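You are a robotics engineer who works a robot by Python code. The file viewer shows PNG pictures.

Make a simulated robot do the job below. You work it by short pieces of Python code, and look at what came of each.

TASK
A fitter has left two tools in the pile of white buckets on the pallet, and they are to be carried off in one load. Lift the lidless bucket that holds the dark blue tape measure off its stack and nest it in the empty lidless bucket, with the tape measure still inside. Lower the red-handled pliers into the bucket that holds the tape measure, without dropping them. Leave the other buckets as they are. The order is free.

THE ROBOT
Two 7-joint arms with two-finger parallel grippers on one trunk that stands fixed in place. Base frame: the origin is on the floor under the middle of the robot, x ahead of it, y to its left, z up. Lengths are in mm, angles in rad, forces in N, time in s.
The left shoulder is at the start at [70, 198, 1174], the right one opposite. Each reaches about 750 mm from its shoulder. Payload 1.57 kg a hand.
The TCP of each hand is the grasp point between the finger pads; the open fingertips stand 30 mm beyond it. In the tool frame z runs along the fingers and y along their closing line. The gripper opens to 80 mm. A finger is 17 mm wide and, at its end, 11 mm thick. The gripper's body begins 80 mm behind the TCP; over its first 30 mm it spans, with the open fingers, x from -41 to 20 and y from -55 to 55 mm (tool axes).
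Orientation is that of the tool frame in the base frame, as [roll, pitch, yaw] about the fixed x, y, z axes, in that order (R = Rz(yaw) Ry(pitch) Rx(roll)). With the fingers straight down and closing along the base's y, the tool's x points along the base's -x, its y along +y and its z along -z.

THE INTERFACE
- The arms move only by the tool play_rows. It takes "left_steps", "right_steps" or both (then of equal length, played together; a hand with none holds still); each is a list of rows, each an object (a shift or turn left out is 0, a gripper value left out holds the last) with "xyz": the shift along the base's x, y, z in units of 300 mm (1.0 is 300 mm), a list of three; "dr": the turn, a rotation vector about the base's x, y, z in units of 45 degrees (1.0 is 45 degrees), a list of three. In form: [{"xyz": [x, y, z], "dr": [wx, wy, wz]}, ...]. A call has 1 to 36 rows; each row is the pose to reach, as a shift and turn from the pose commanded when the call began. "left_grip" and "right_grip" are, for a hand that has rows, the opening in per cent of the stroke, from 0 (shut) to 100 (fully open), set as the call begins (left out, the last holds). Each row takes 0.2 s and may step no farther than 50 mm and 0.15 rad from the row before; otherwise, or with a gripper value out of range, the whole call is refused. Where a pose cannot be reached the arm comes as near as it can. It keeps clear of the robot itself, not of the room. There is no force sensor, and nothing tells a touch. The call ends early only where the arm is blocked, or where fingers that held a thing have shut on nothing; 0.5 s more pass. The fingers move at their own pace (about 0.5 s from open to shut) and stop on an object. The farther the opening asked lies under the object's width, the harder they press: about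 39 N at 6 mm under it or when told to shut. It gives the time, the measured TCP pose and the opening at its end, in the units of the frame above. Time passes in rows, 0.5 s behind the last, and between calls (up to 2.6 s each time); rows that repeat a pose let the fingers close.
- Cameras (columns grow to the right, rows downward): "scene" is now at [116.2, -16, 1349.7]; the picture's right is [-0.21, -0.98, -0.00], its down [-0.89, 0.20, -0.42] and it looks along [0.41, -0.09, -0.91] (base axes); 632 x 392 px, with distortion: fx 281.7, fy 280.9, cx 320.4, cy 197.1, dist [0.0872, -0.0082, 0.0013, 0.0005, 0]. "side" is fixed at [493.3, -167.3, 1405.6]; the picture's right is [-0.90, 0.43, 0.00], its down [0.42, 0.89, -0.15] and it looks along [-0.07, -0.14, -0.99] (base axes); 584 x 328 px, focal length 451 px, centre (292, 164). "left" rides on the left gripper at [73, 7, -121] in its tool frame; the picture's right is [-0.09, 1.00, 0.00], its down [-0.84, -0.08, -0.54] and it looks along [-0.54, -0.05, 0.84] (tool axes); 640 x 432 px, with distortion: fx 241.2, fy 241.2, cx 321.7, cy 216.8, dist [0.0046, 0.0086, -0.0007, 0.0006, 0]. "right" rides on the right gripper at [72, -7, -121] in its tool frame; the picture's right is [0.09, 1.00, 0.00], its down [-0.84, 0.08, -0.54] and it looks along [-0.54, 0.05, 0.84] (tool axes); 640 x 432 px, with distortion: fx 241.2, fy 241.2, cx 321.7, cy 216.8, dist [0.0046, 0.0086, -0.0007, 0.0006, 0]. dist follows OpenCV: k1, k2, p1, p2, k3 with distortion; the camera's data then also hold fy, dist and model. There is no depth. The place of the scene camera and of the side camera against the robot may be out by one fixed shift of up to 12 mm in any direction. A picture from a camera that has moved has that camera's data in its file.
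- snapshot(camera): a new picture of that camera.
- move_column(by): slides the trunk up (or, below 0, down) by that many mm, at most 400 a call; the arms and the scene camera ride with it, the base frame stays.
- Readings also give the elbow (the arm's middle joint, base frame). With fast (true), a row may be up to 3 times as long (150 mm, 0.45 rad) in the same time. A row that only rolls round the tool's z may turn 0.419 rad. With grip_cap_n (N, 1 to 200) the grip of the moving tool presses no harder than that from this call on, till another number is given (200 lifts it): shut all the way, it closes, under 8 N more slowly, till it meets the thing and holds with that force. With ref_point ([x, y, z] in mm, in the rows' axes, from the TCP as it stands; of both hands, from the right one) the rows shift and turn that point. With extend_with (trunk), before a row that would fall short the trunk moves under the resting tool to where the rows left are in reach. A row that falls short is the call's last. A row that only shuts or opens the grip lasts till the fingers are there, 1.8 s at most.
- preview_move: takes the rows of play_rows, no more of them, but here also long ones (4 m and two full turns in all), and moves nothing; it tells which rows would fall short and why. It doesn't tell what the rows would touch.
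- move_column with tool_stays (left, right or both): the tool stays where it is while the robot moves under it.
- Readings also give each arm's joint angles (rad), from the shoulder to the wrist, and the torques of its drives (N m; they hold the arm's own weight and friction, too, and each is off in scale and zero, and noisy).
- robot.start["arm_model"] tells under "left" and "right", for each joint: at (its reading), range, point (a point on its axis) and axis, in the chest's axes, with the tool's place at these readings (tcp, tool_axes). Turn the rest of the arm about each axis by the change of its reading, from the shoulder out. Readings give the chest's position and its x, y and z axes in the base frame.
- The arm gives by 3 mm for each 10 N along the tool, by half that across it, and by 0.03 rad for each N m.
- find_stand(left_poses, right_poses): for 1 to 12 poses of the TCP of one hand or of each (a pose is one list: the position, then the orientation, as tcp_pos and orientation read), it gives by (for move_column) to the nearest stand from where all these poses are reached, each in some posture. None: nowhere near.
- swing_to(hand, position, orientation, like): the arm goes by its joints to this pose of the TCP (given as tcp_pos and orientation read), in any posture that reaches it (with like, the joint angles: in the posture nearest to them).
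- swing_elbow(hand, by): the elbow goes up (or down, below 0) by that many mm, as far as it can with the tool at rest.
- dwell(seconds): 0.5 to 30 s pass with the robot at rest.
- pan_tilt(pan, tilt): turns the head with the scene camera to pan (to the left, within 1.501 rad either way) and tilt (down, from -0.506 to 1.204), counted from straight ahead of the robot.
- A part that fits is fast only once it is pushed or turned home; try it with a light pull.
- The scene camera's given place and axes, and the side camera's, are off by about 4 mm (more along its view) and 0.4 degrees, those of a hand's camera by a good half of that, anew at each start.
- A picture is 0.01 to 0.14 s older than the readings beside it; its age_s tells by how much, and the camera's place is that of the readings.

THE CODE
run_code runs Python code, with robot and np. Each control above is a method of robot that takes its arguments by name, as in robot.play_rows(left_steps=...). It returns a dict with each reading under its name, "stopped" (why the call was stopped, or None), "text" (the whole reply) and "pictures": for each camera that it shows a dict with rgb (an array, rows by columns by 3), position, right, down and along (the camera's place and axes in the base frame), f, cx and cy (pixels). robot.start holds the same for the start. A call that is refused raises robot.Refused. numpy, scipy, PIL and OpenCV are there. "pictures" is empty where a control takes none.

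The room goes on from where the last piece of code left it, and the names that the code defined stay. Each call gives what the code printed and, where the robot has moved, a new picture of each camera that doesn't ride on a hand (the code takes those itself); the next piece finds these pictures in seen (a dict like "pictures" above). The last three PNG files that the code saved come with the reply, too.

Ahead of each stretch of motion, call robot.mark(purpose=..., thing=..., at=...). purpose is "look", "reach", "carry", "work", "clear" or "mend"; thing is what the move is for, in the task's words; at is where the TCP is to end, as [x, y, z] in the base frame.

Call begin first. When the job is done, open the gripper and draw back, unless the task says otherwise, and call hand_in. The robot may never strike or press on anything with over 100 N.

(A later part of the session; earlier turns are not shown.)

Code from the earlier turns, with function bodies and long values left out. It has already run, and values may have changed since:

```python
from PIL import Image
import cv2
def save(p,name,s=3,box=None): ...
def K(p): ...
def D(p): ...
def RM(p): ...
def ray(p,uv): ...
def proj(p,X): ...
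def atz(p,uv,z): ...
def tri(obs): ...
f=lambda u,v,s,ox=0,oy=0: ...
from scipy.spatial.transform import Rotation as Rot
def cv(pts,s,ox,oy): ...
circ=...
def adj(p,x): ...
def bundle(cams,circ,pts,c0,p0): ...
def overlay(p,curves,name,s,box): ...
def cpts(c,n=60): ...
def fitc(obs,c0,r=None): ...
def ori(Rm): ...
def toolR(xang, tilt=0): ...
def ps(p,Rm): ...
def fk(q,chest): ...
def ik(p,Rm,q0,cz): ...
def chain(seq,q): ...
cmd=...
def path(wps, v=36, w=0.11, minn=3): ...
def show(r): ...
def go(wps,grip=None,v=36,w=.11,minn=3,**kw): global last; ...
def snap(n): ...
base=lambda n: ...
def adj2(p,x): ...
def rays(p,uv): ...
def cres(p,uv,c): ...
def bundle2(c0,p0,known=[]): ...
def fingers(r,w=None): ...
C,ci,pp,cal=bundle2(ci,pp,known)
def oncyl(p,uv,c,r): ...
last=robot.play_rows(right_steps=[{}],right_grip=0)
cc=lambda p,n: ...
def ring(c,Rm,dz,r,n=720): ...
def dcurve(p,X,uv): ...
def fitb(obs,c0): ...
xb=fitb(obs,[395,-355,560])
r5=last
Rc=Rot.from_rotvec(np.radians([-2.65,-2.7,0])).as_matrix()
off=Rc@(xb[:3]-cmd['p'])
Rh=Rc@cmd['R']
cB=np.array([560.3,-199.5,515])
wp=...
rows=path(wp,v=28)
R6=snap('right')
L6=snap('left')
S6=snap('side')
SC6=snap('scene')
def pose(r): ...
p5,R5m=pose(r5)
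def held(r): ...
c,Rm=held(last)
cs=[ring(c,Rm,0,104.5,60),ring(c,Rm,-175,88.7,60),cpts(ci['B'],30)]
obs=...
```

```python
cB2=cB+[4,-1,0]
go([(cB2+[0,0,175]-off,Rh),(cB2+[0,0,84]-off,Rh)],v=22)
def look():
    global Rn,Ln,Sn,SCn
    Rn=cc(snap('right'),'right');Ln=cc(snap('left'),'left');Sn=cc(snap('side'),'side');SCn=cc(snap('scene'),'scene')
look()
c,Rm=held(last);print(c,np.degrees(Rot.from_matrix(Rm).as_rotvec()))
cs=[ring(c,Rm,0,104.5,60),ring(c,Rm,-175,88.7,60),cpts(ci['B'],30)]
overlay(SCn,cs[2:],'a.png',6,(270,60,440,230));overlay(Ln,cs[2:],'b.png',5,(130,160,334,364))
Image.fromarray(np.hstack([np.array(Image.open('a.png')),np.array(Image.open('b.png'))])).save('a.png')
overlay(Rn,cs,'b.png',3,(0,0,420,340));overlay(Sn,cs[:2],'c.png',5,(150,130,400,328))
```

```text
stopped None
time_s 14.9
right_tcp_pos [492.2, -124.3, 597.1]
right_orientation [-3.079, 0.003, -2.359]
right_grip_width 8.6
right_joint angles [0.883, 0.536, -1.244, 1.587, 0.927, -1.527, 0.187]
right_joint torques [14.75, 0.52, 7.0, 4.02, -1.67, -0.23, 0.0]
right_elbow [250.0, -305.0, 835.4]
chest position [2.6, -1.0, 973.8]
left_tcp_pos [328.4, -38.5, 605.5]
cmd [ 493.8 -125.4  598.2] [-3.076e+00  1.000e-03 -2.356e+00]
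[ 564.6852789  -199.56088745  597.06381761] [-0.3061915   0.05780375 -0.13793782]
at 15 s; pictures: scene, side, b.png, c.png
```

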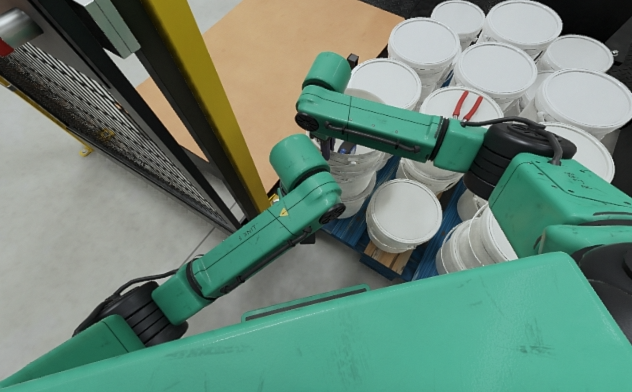

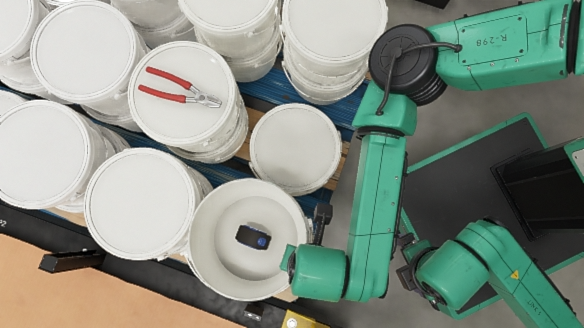

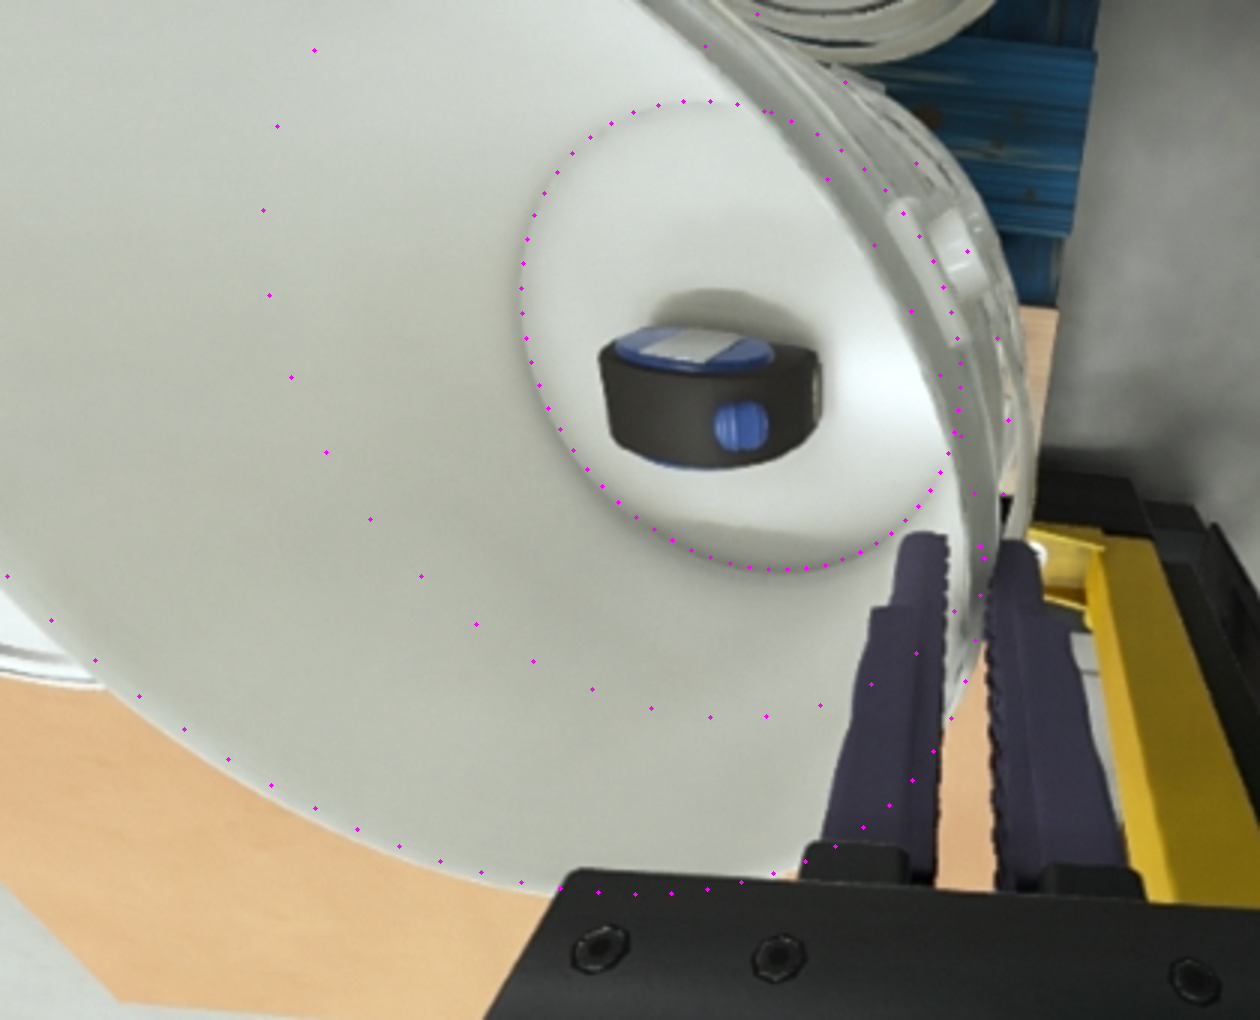

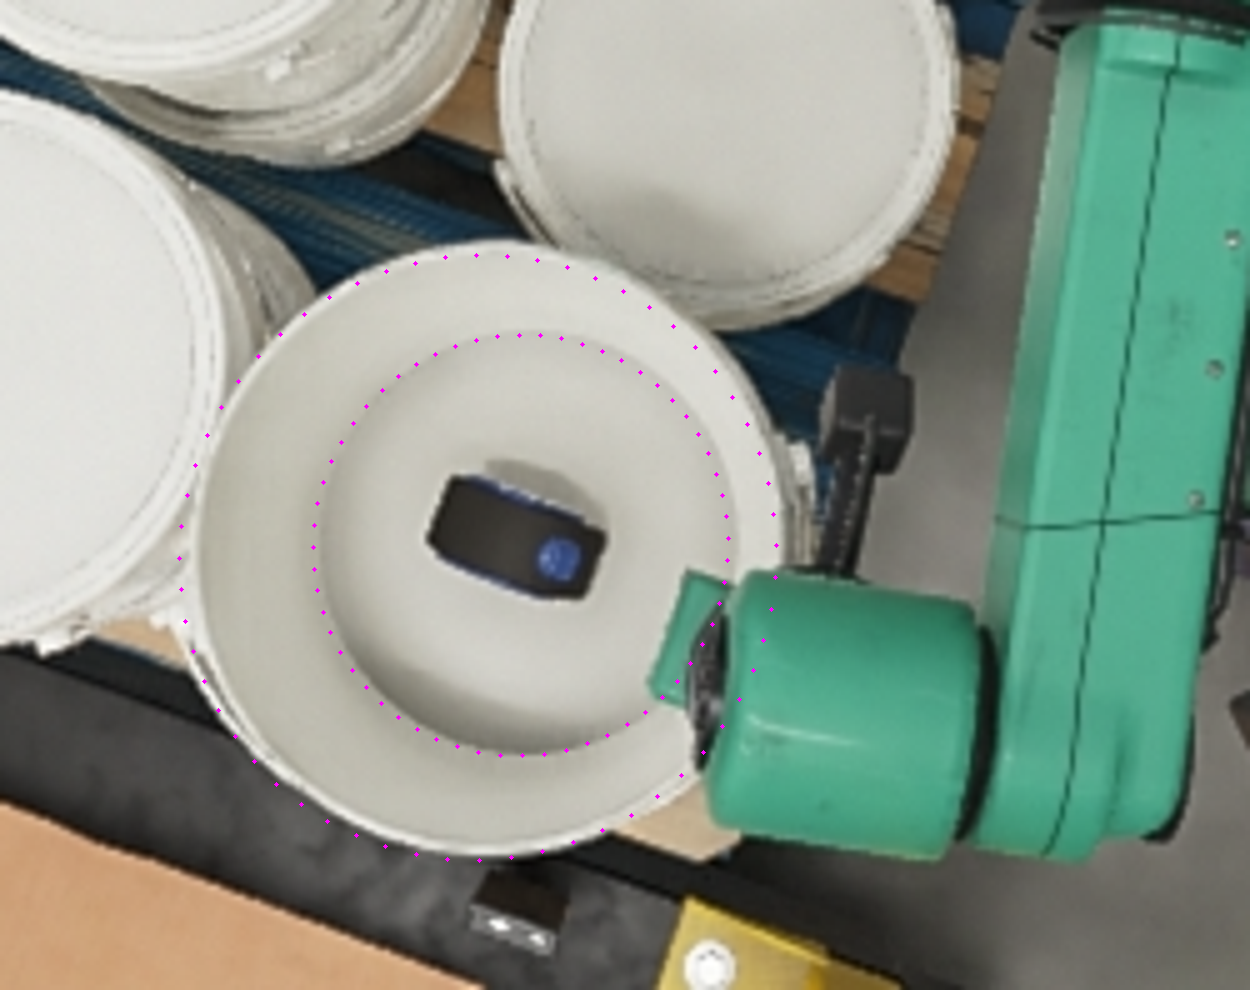

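View /workdir/runs/start0/a.png

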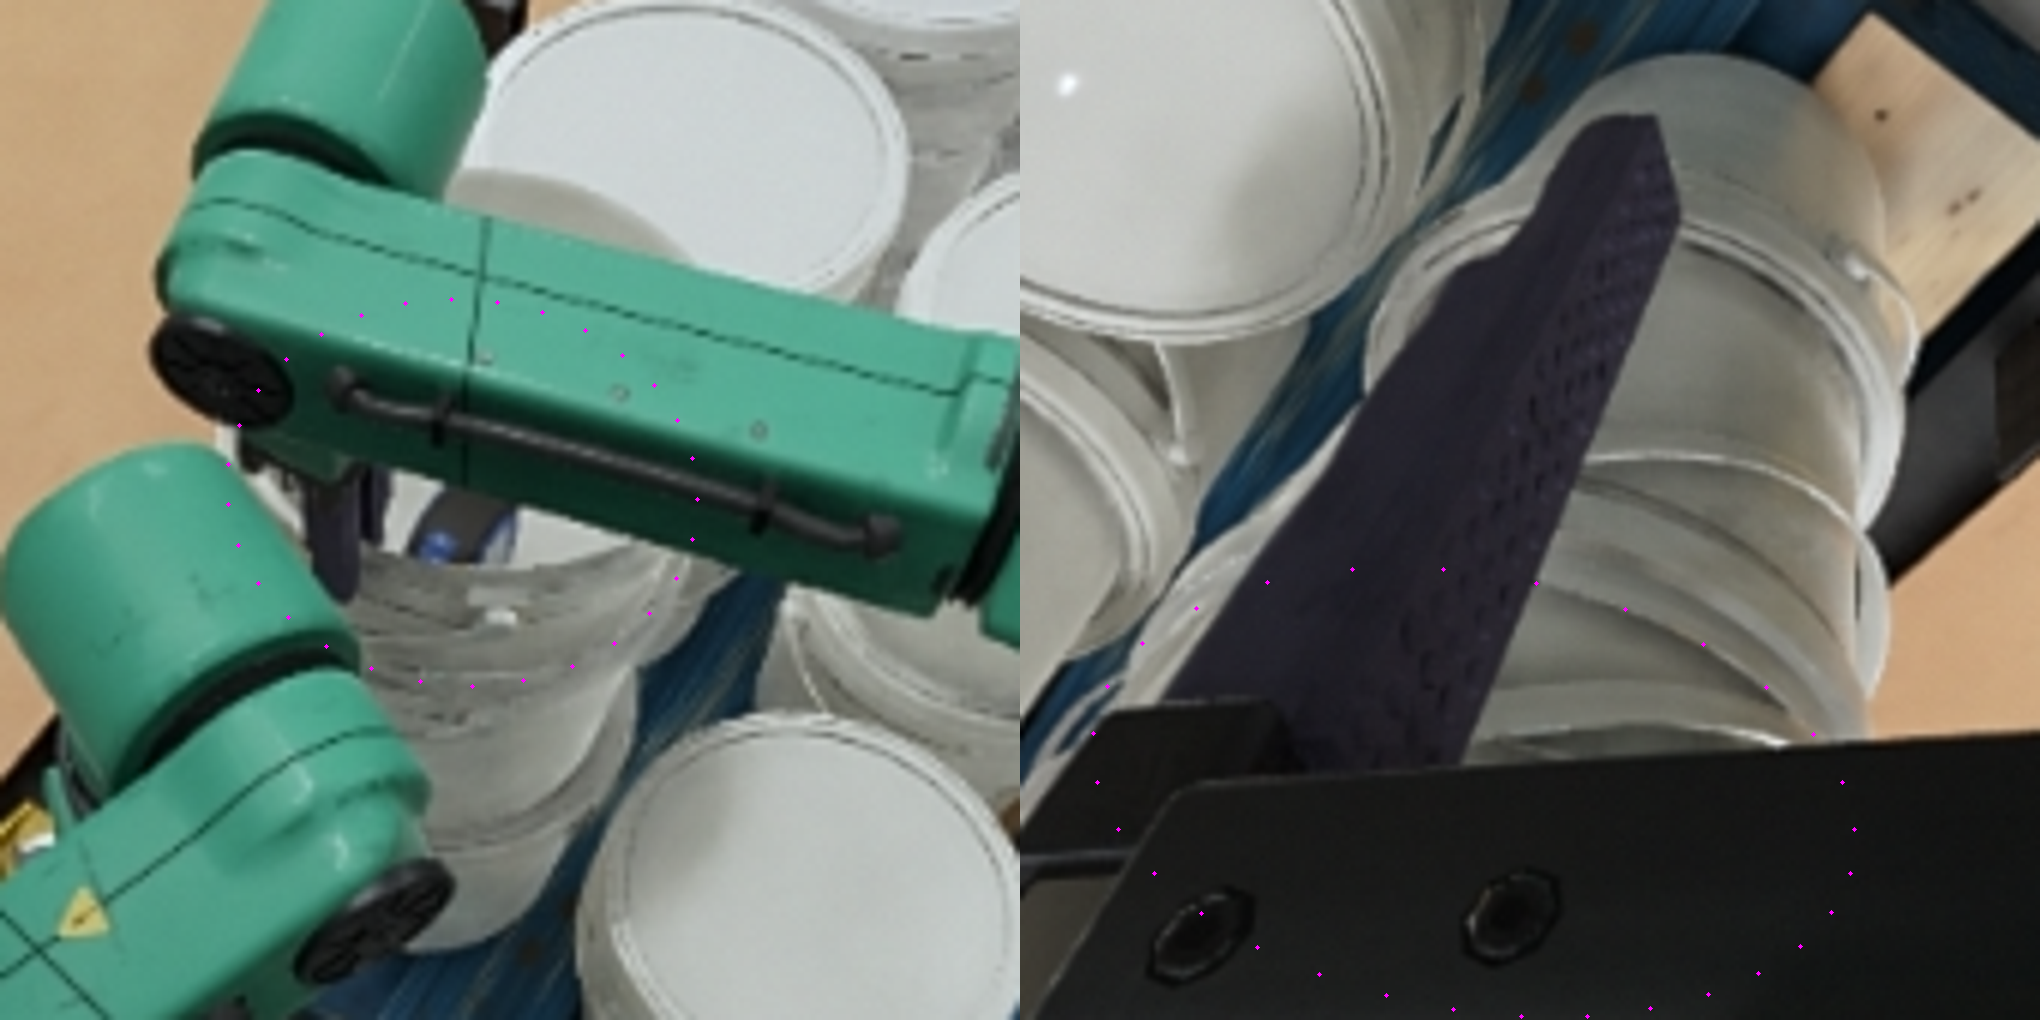

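```python
def tri_view(cs=[]):
    overlay(SCn,cs[2:],'t1.png',6,(270,60,440,230));overlay(Ln,cs[2:],'t2.png',5,(130,160,334,364))
    overlay(Rn,cs[:2],'t3.png',3,(0,0,420,340));overlay(Sn,cs[:2],'t4.png',6,(170,158,340,328))
    global kk
    kk+=1
    Image.fromarray(np.hstack([np.array(Image.open(n)) for n in('t1.png','t2.png')])).save(f'v{kk}a.png')
    Image.fromarray(np.hstack([np.array(Image.open(n)) for n in('t3.png','t4.png')])).save(f'v{kk}b.png')
    import os
    for i in range(1,5): os.remove(f't{i}.png')
kk=0
go([(cB2+[0,0,44]-off,Rh)],v=10)
look();c,Rm=held(last);print(c)
tri_view([ring(c,Rm,0,104.5,60),ring(c,Rm,-175,88.7,60),cpts(ci['B'],30)])
```

```text
stopped None
time_s 16.7
right_tcp_pos [490.2, -125.3, 561.1]
right_orientation [-3.072, -0.001, -2.358]
right_grip_width 8.6
right_joint angles [0.846, 0.487, -1.283, 1.471, 0.881, -1.44, 0.161]
right_joint torques [12.59, 0.34, 5.85, 3.03, -1.21, 0.36, -0.04]
right_elbow [250.6, -294.2, 825.8]
chest position [3.0, -0.5, 973.7]
left_tcp_pos [328.0, -38.5, 605.6]
cmd [ 493.8 -125.4  558.2] [-3.076e+00  1.000e-03 -2.356e+00]
[ 562.75927585 -200.48628242  561.80183237]
at 17 s; pictures: scene, side
```

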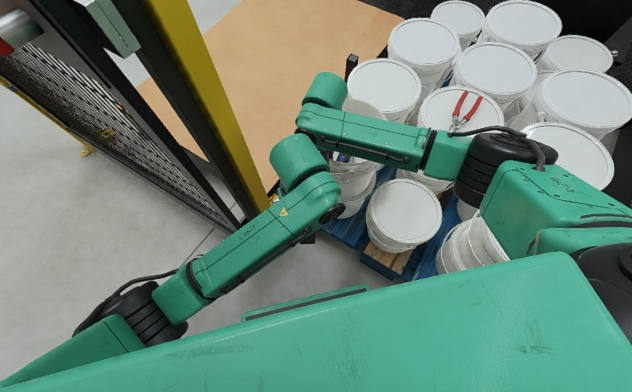

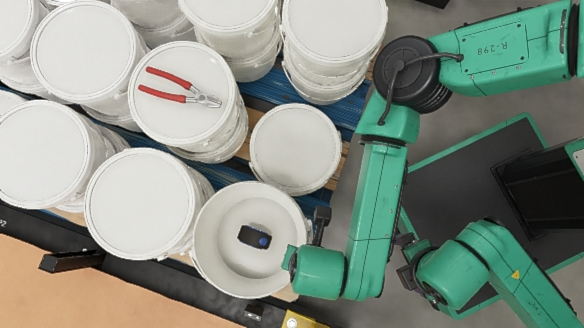

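View /workdir/runs/start0/v1a.png

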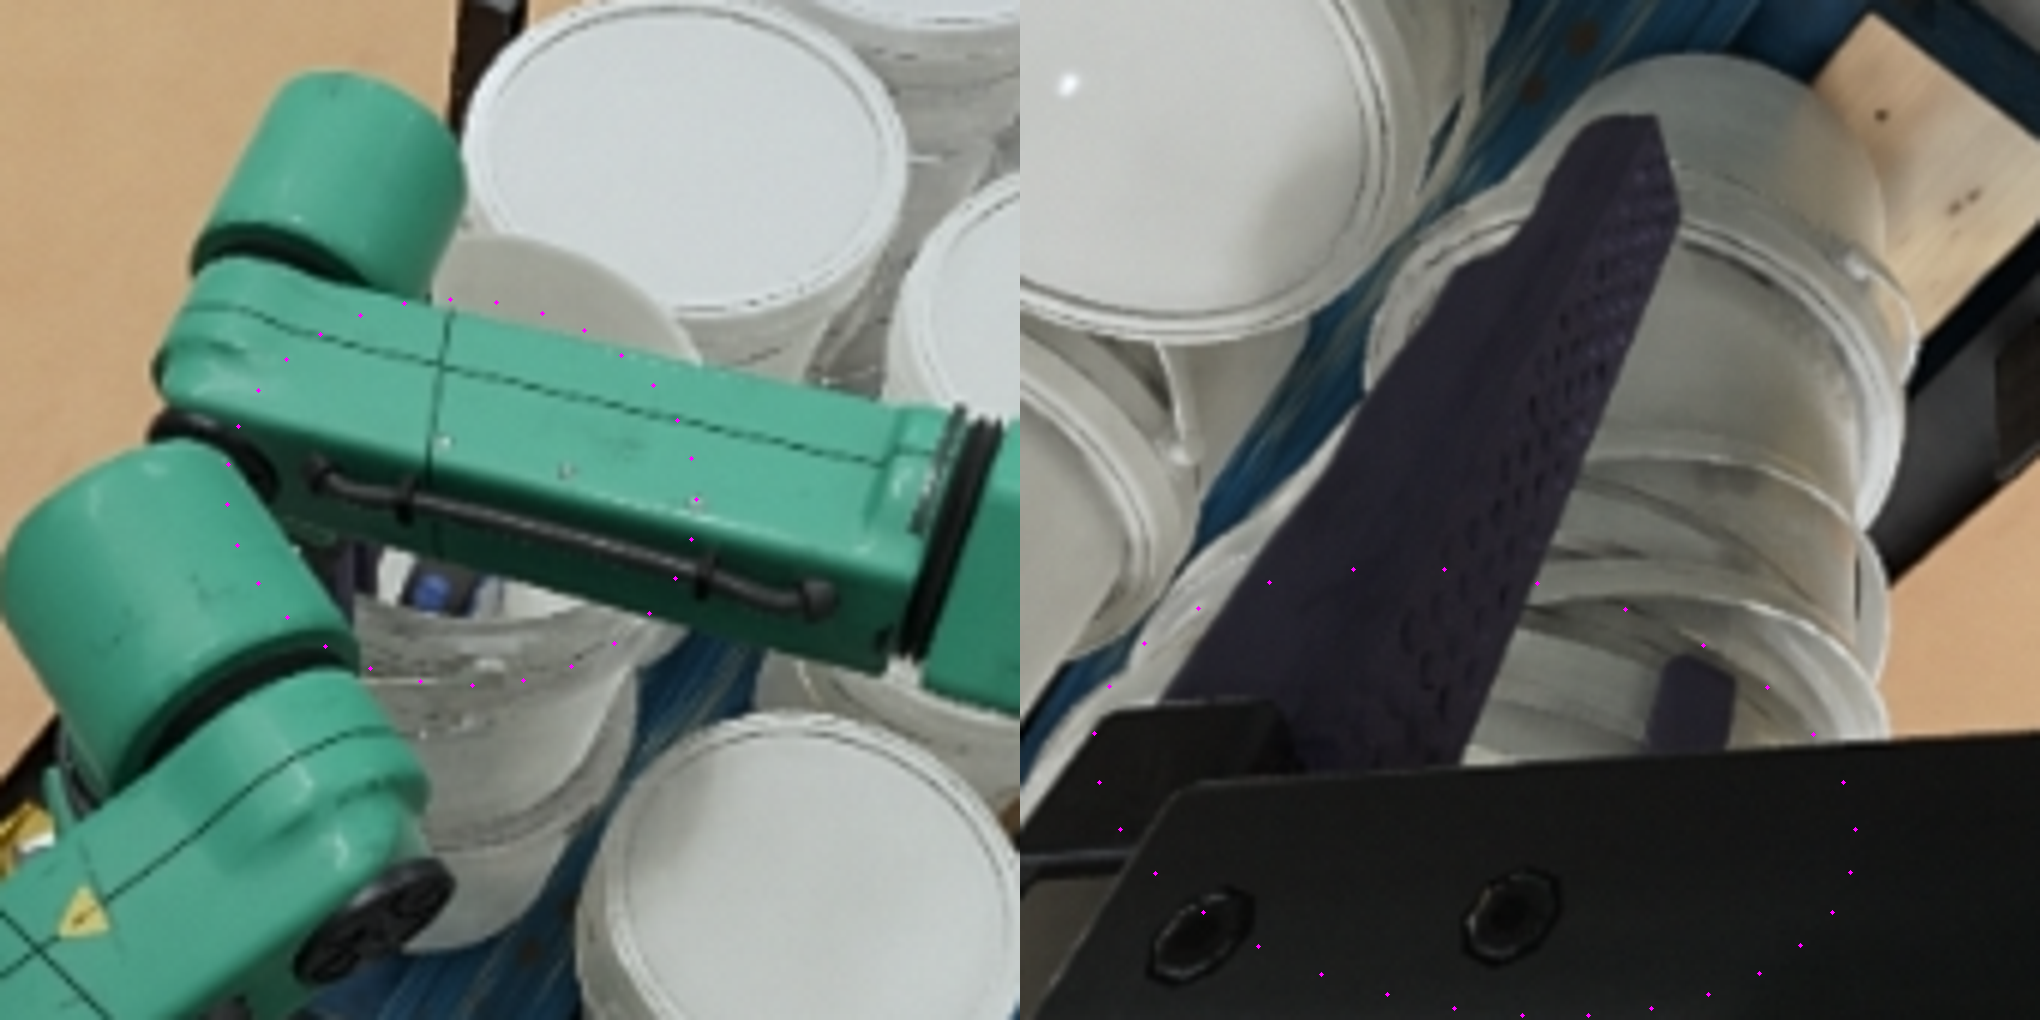

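View /workdir/runs/start0/v1b.png

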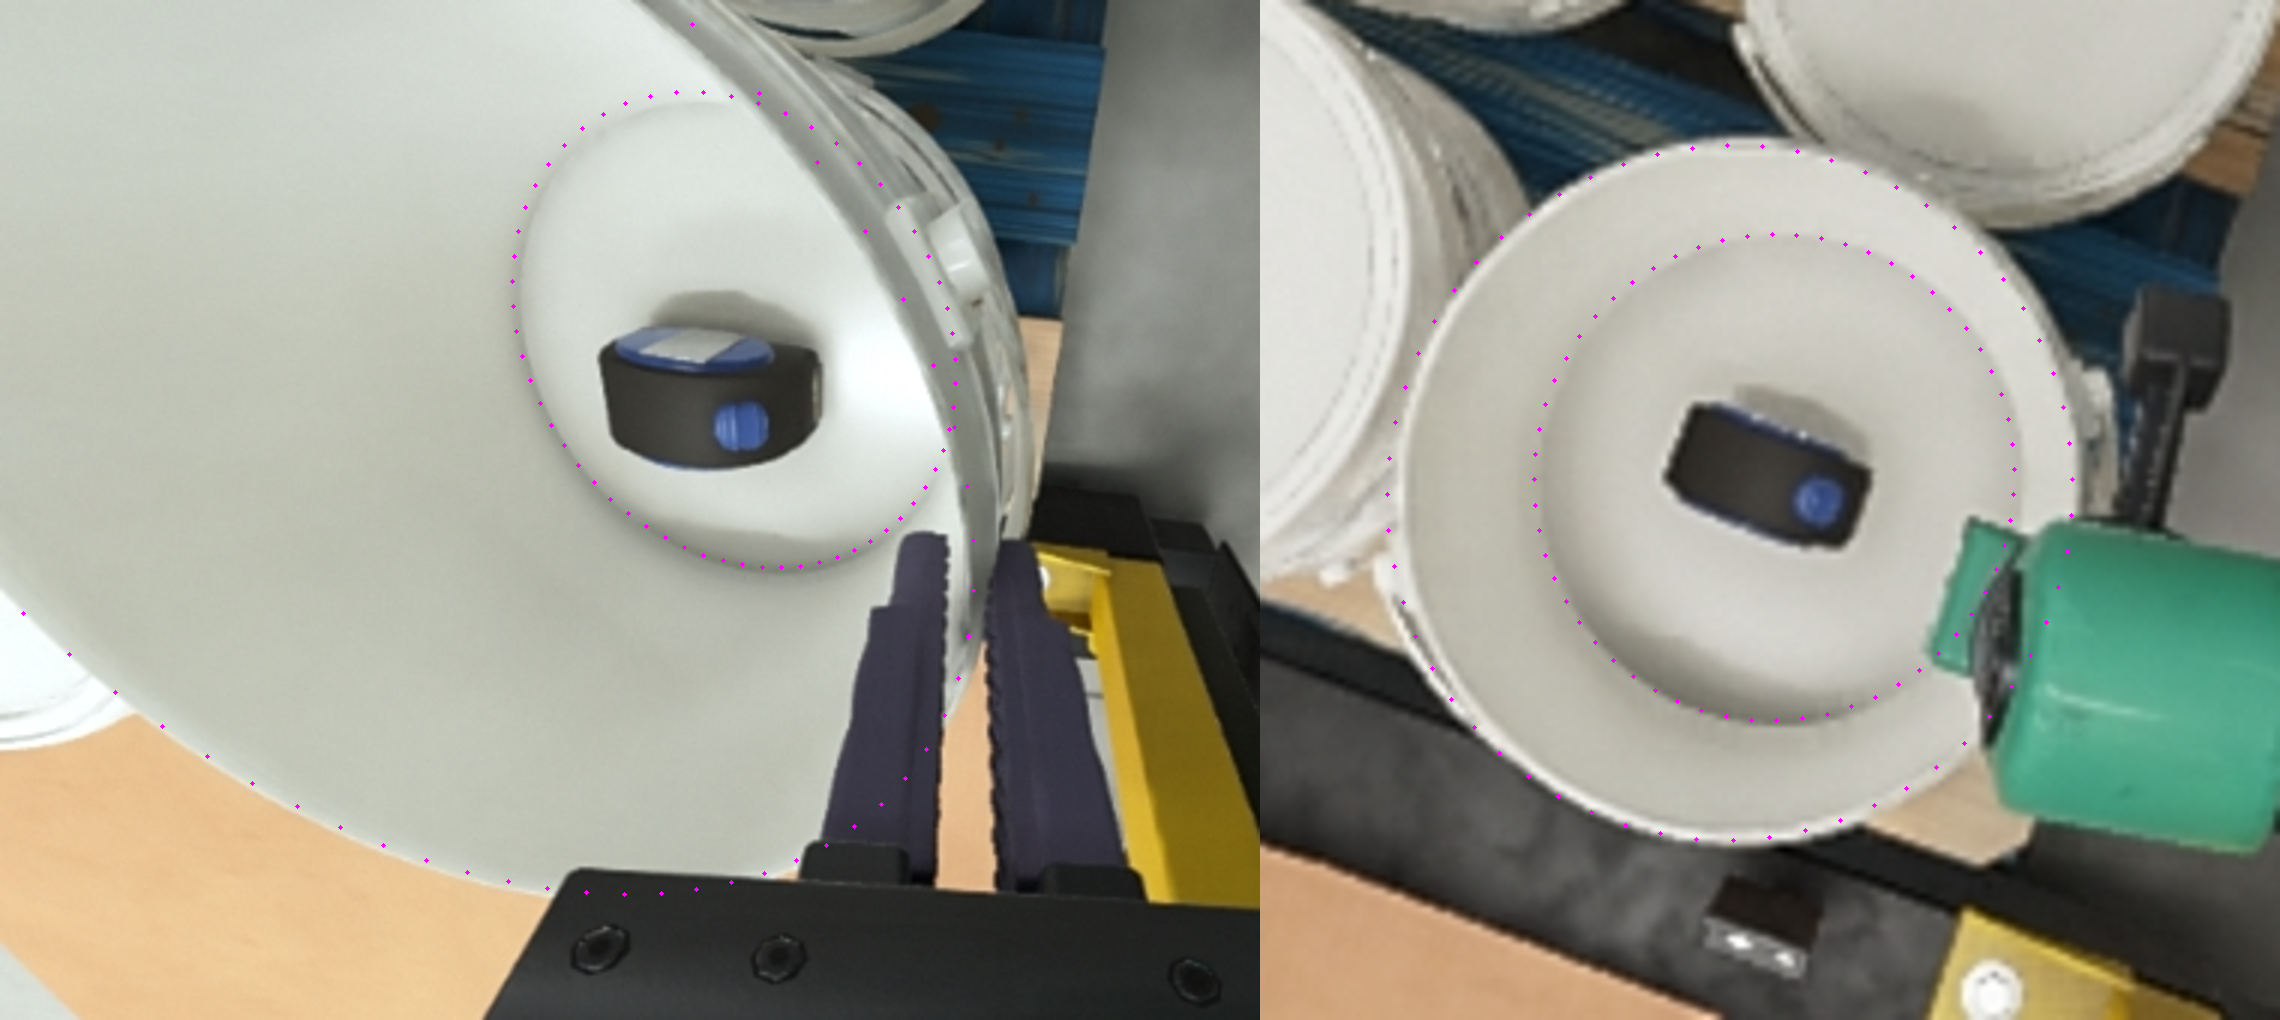

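```python
cB2=cB+[2,-1,0]
go([(cB2+[0,0,37]-off,Rh)],v=10)
look();c,Rm=held(last);print(c)
def ovl(p,curves,s,box):
    im=np.array(Image.fromarray(p['rgb']).crop(box).resize(((box[2]-box[0])*s,(box[3]-box[1])*s),Image.BICUBIC))
    for X in curves:
        for u,v in proj(p,X):
            if abs(u)<3000 and abs(v)<3000: cv2.circle(im,(int(round((u-box[0]+.5)*s-.5)),int(round((v-box[1]+.5)*s-.5))),2,(255,0,255),-1)
    return im
def tri_view(cs=[]):
    Image.fromarray(np.hstack([ovl(SCn,cs[2:],6,(270,60,440,230)),ovl(Ln,cs[2:],5,(130,160,334,364))])).save('a.png')
    Image.fromarray(np.hstack([ovl(Rn,cs[:2],3,(0,0,420,340)),ovl(Sn,cs[:2],6,(170,158,340,328))])).save('b.png')
tri_view([ring(c,Rm,0,104.5,60),ring(c,Rm,-175,88.7,60),cpts(ci['B'],30)])
```

```text
stopped None
time_s 17.4
right_tcp_pos [490.0, -122.6, 558.4]
right_orientation [-3.069, -0.002, -2.357]
right_grip_width 8.6
right_joint angles [0.84, 0.483, -1.286, 1.466, 0.873, -1.431, 0.162]
right_joint torques [8.38, -0.05, 3.85, 1.83, -0.78, 0.49, 0.01]
right_elbow [249.1, -291.1, 821.5]
chest position [1.3, 0.2, 973.0]
left_tcp_pos [327.7, -38.3, 605.9]
cmd [ 491.8 -125.4  551.2] [-3.076e+00  1.000e-03 -2.356e+00]
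[ 562.63355047 -197.71092705  559.41692192]
at 17 s; pictures: scene, side
```

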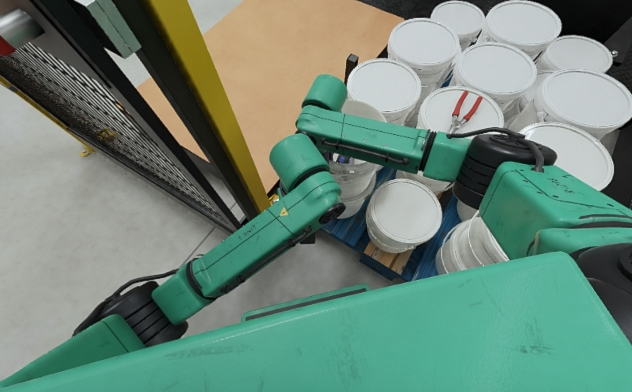

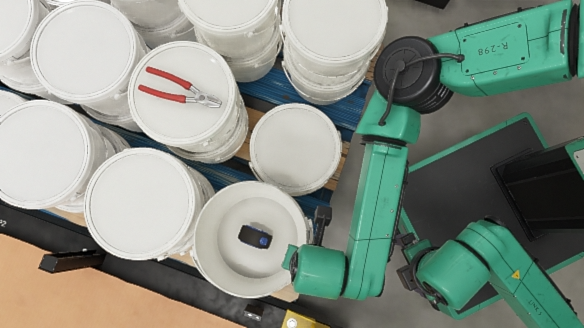

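View /workdir/runs/start0/a.png

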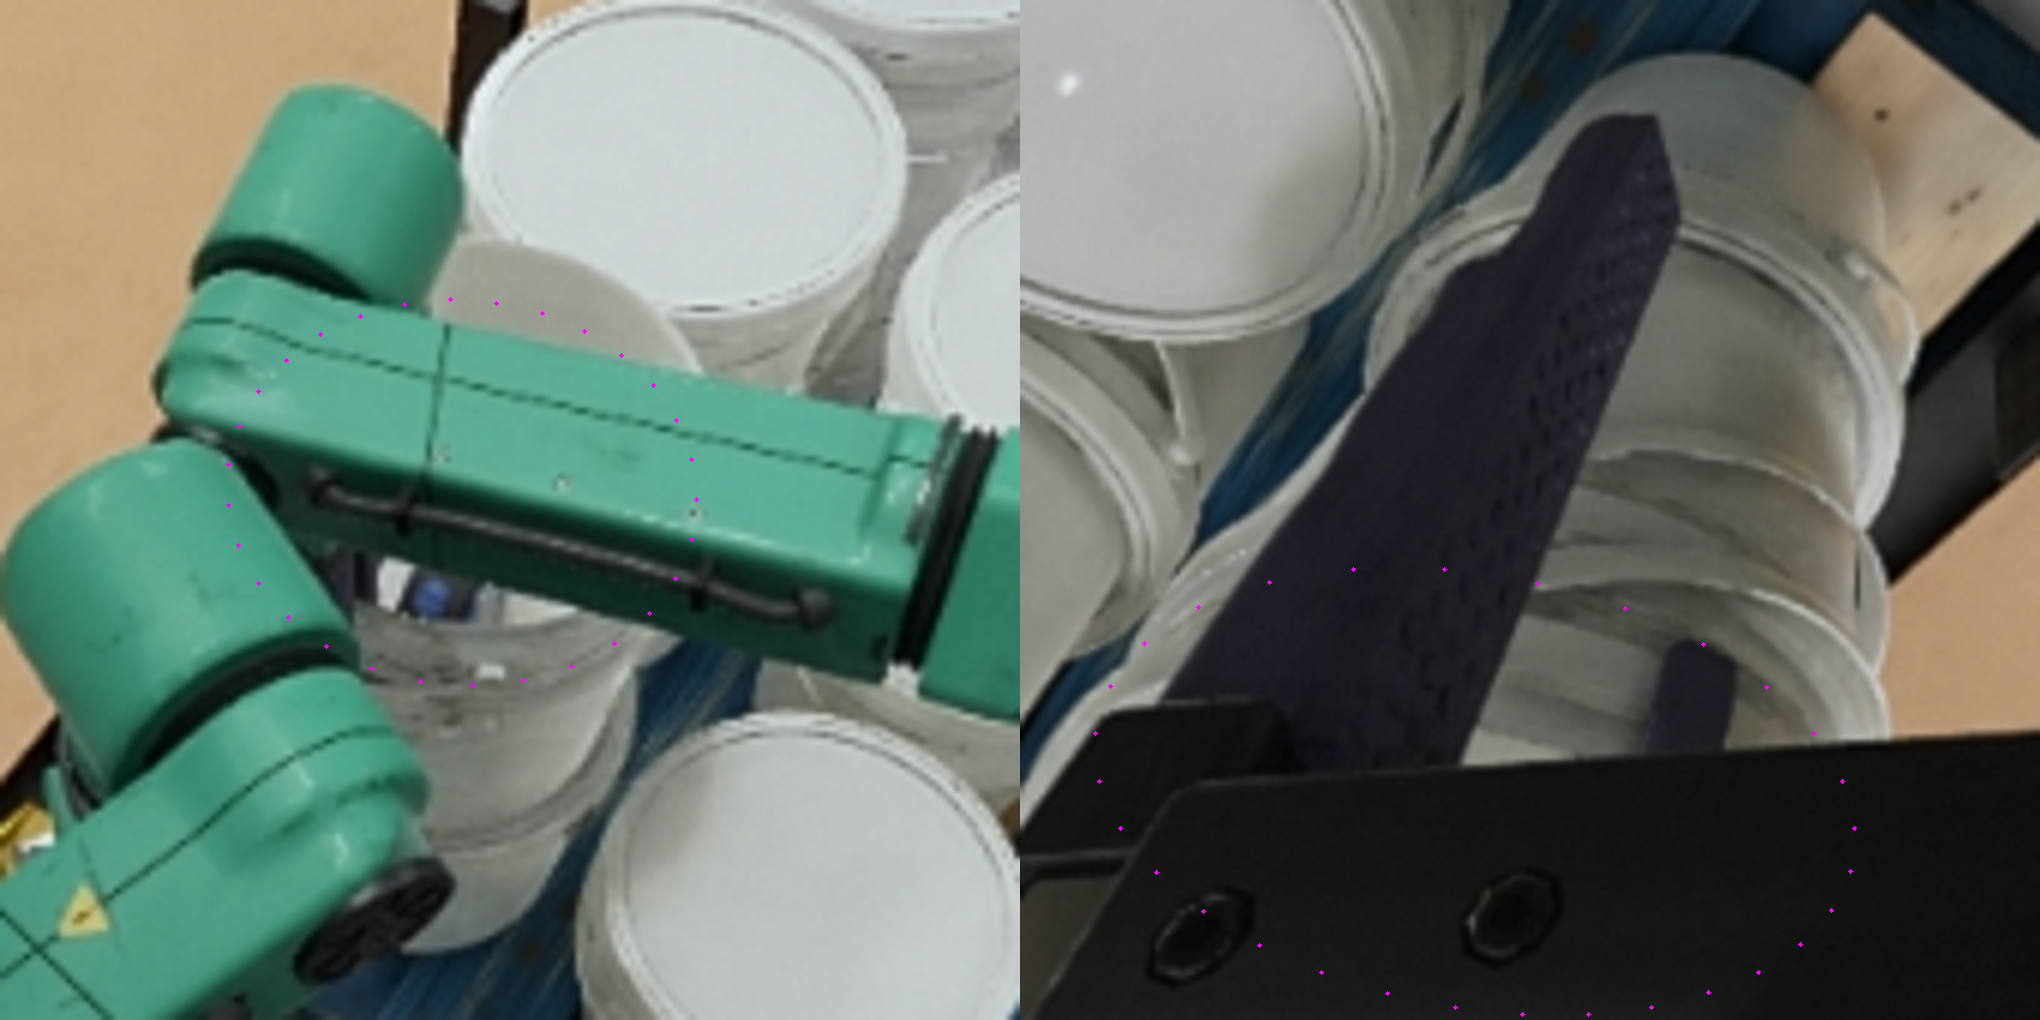

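View /workdir/runs/start0/b.png

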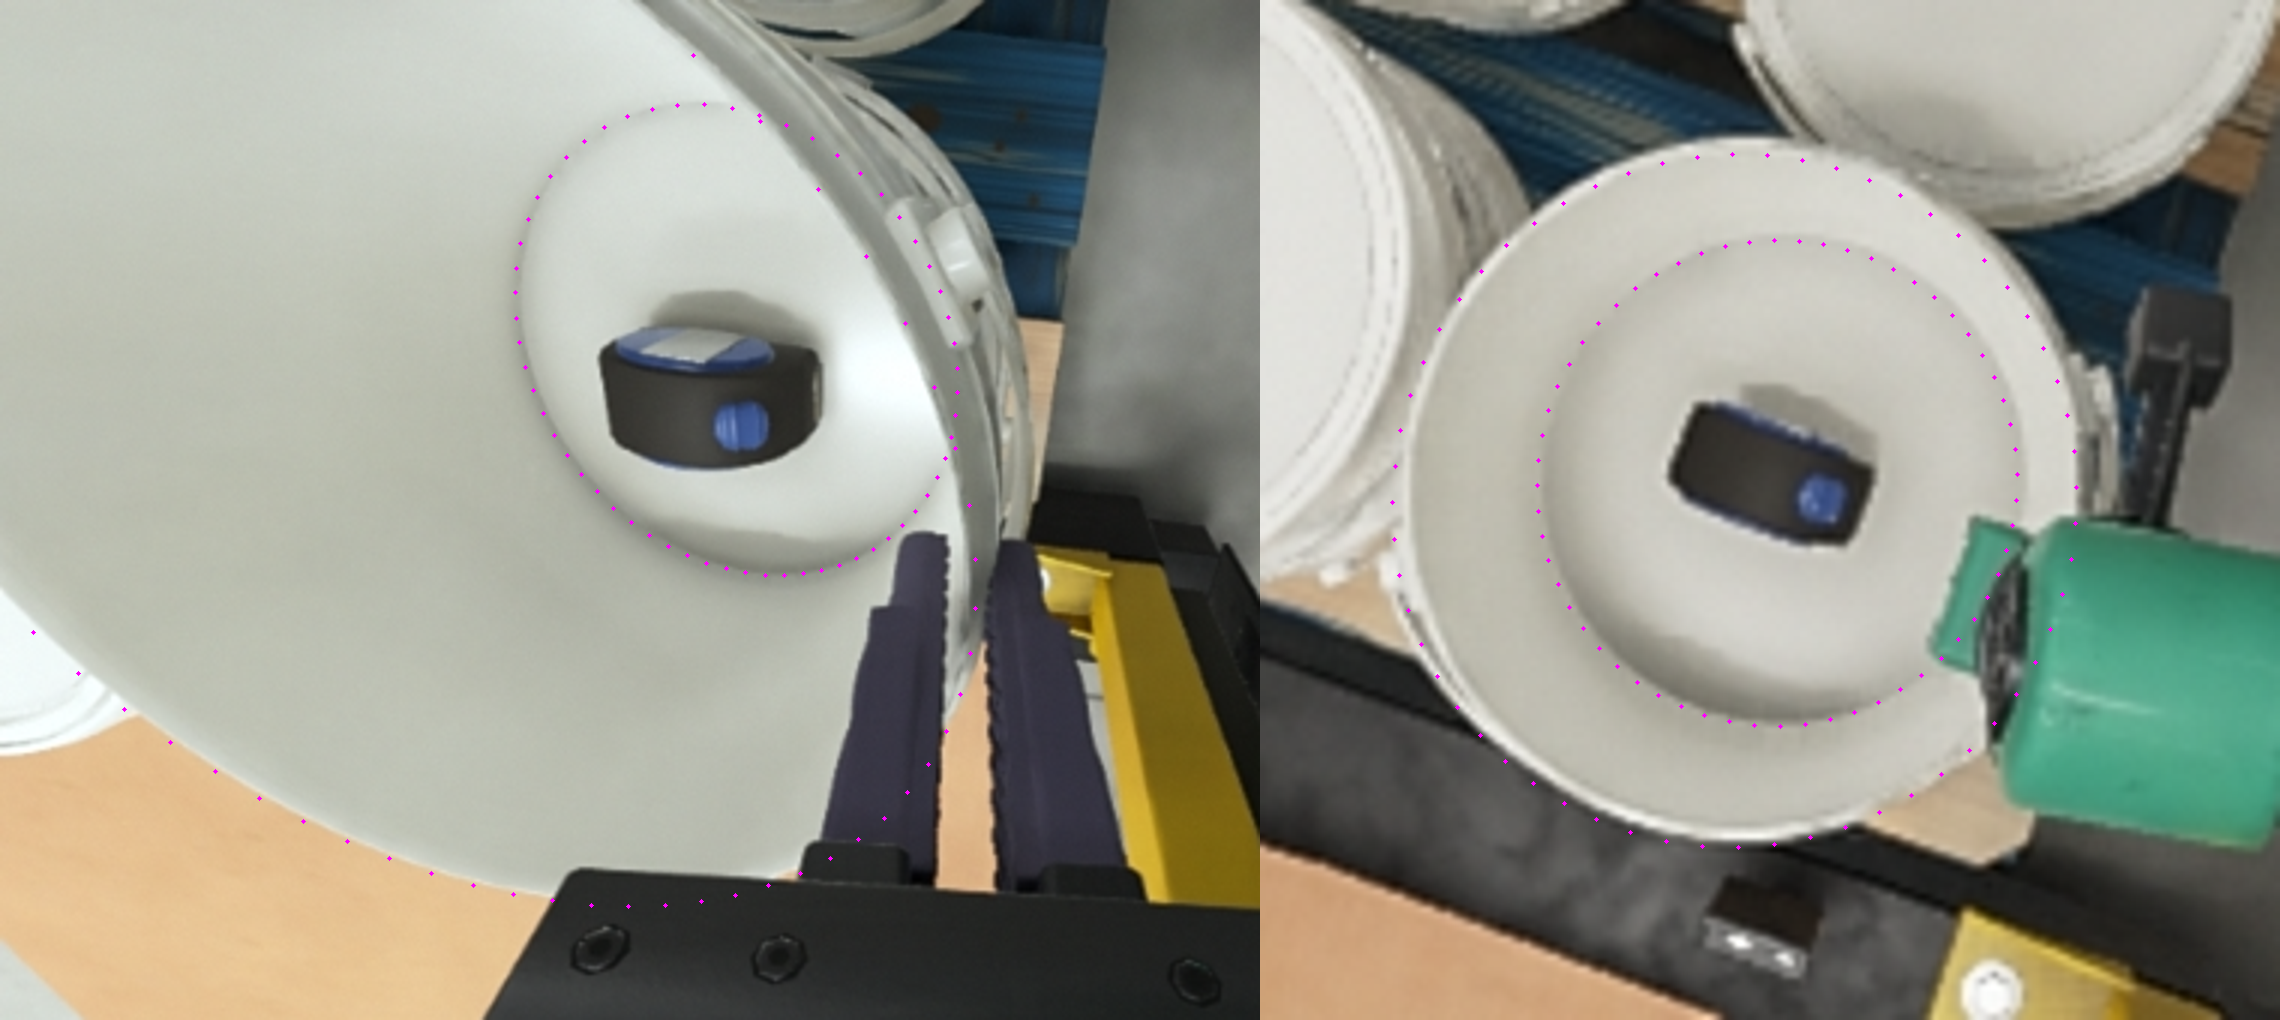

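```python
S=C['side']
pl={n:atz(S,f(*uv,5,110,30),525) for n,uv in dict(tipa=(558,362),tipb=(548,388),piv=(460,338),e1=(143,286),e2=(181,196),o1=(375,366),o2=(405,265)).items()}
tip=(pl['tipa']+pl['tipb'])/2;end=(pl['e1']+pl['e2'])/2;ax=(end-tip)/np.linalg.norm(end-tip);hd=np.degrees(np.arctan2(-ax[1],-ax[0]))
mid=(pl['o1']+pl['o2'])/2
print(tip,end,np.linalg.norm(end-tip),hd,mid,(mid-tip)@ax,np.linalg.norm(pl['o1']-pl['o2']))
Rp=toolR(hd,42);ft=mid+15*ax;ft[2]=524;gP=ft-30*Rp[:,2];pre=gP-40*Rp[:,2]+[0,0,10];print(gP,pre)
up=cmd['p']+[0,0,62]
wp=[(up,Rh),(np.array([492,-175,640]),toolR(212,5)),(np.array([505,-400,630]),toolR(150,35)),(pre,Rp)]
print(robot.preview_move(right_steps=path(wp))['text'])
robot.mark(purpose='clear',thing='lidless bucket that holds the tape measure',at=[float(x) for x in up])
last=robot.play_rows(right_steps=[{}],right_grip=88);show(last)
look();Rrel=Rn
Image.fromarray(np.hstack([ovl(Rn,[],3,(0,0,420,340)),ovl(Ln,[cpts(ci['B'],30)],5,(130,160,334,364))])).save('c.png')
```

```text
[ 506.96811686 -465.83573989  525.        ] [ 626.98843552 -584.50951226  525.        ] 168.78489606622537 135.3232195671058 [ 556.09195289 -516.45552128  525.        ] 70.52229876564448 43.318598459750035
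[ 552.48396845 -512.88801597  546.29434476] [ 533.4516331  -494.06921047  586.02013778]
every row is in reach
stopped None
time_s 18.4
right_tcp_pos [492.3, -124.8, 553.9]
right_orientation [-3.075, 0.003, -2.354]
right_grip_width 70.7
right_joint angles [0.833, 0.485, -1.288, 1.457, 0.873, -1.414, 0.155]
right_joint torques [11.73, 0.73, 5.51, 3.28, -0.82, -0.04, -0.03]
right_elbow [249.7, -291.9, 822.5]
chest position [2.7, 0.8, 973.5]
left_tcp_pos [328.3, -38.5, 605.7]
at 18 s; pictures: scene, side
```

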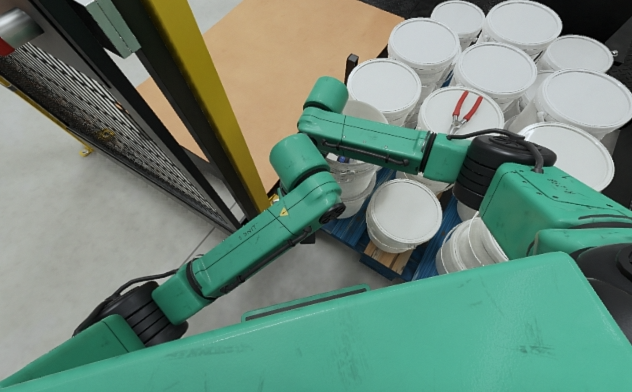

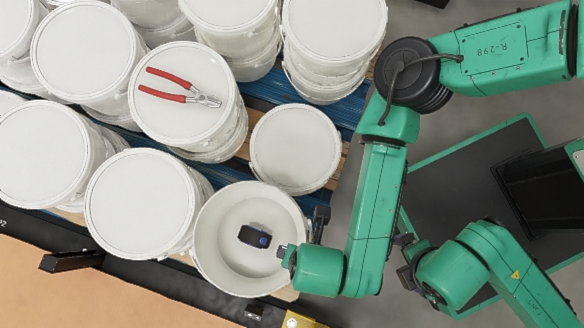

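View /workdir/runs/start0/c.png

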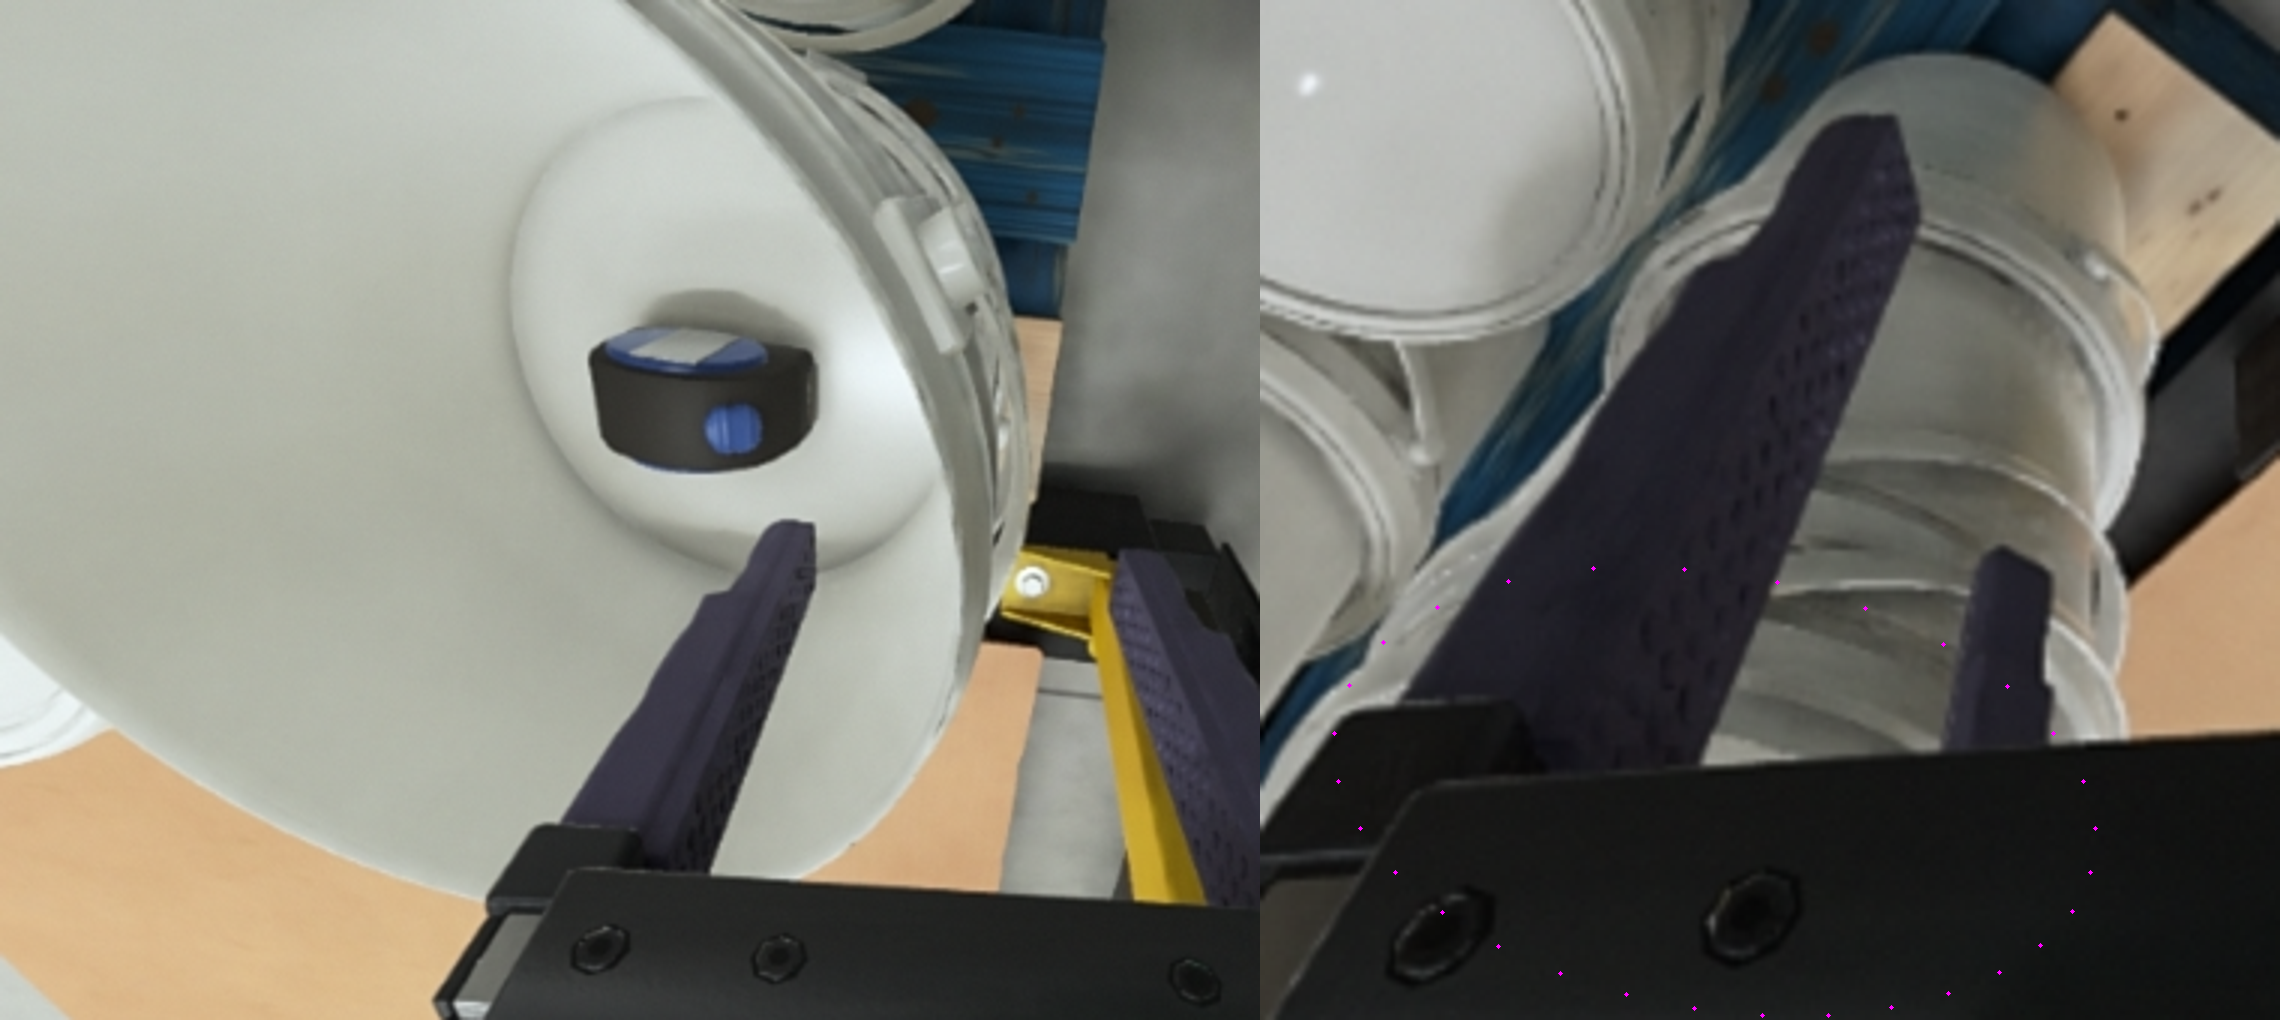

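```python
wp=[(up,Rh),(np.array([494,-175,645]),toolR(212,5)),(np.array([515,-400,656]),toolR(150,35)),(pre+[0,0,70],Rp)]
print(robot.preview_move(right_steps=path(wp))['text'])
robot.mark(purpose='reach',thing='red-handled pliers',at=[float(x) for x in gP])
go(wp,w=.13)
R7=snap('right');r7=last
last=robot.move_column(by=-70);show(last);cmd['p']=cmd['p']+[0,0,-70]
R8=snap('right');r8=last;L8=snap('left');S8=snap('side');SC8=snap('scene')
save(R7,'p7.png',4,(160,60,480,340));save(R8,'p8.png',4,(160,60,480,340));save(L8,'l8.png',4,(0,150,340,432))
```

```text
every row is in reach
stopped None
time_s 22.6
right_tcp_pos [533.0, -494.1, 655.3]
right_orientation [-3.138, 0.733, 2.362]
right_grip_width 70.7
right_joint angles [0.485, 1.126, -0.841, 1.536, 0.403, -1.031, 1.422]
right_joint torques [9.94, 7.69, 6.47, 1.5, -1.1, -0.03, -0.03]
right_elbow [142.3, -412.9, 871.1]
chest position [2.8, -1.5, 972.8]
left_tcp_pos [328.1, -38.6, 605.6]
cmd [ 533.5 -494.1  656. ] [3.142 0.733 2.362]
stopped None
time_s 24.0
right_tcp_pos [533.2, -493.7, 585.8]
right_orientation [-3.137, 0.735, 2.361]
right_grip_width 70.7
right_joint angles [0.508, 1.141, -0.88, 1.543, 0.41, -1.025, 1.438]
right_joint torques [8.97, 7.27, 6.35, 1.45, -1.09, 0.11, -0.01]
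right_elbow [144.2, -415.8, 805.0]
chest position [0.8, -1.1, 902.8]
left_tcp_pos [328.4, -38.5, 535.1]
at 24 s; pictures: scene, side, p7.png, p8.png, l8.png
```

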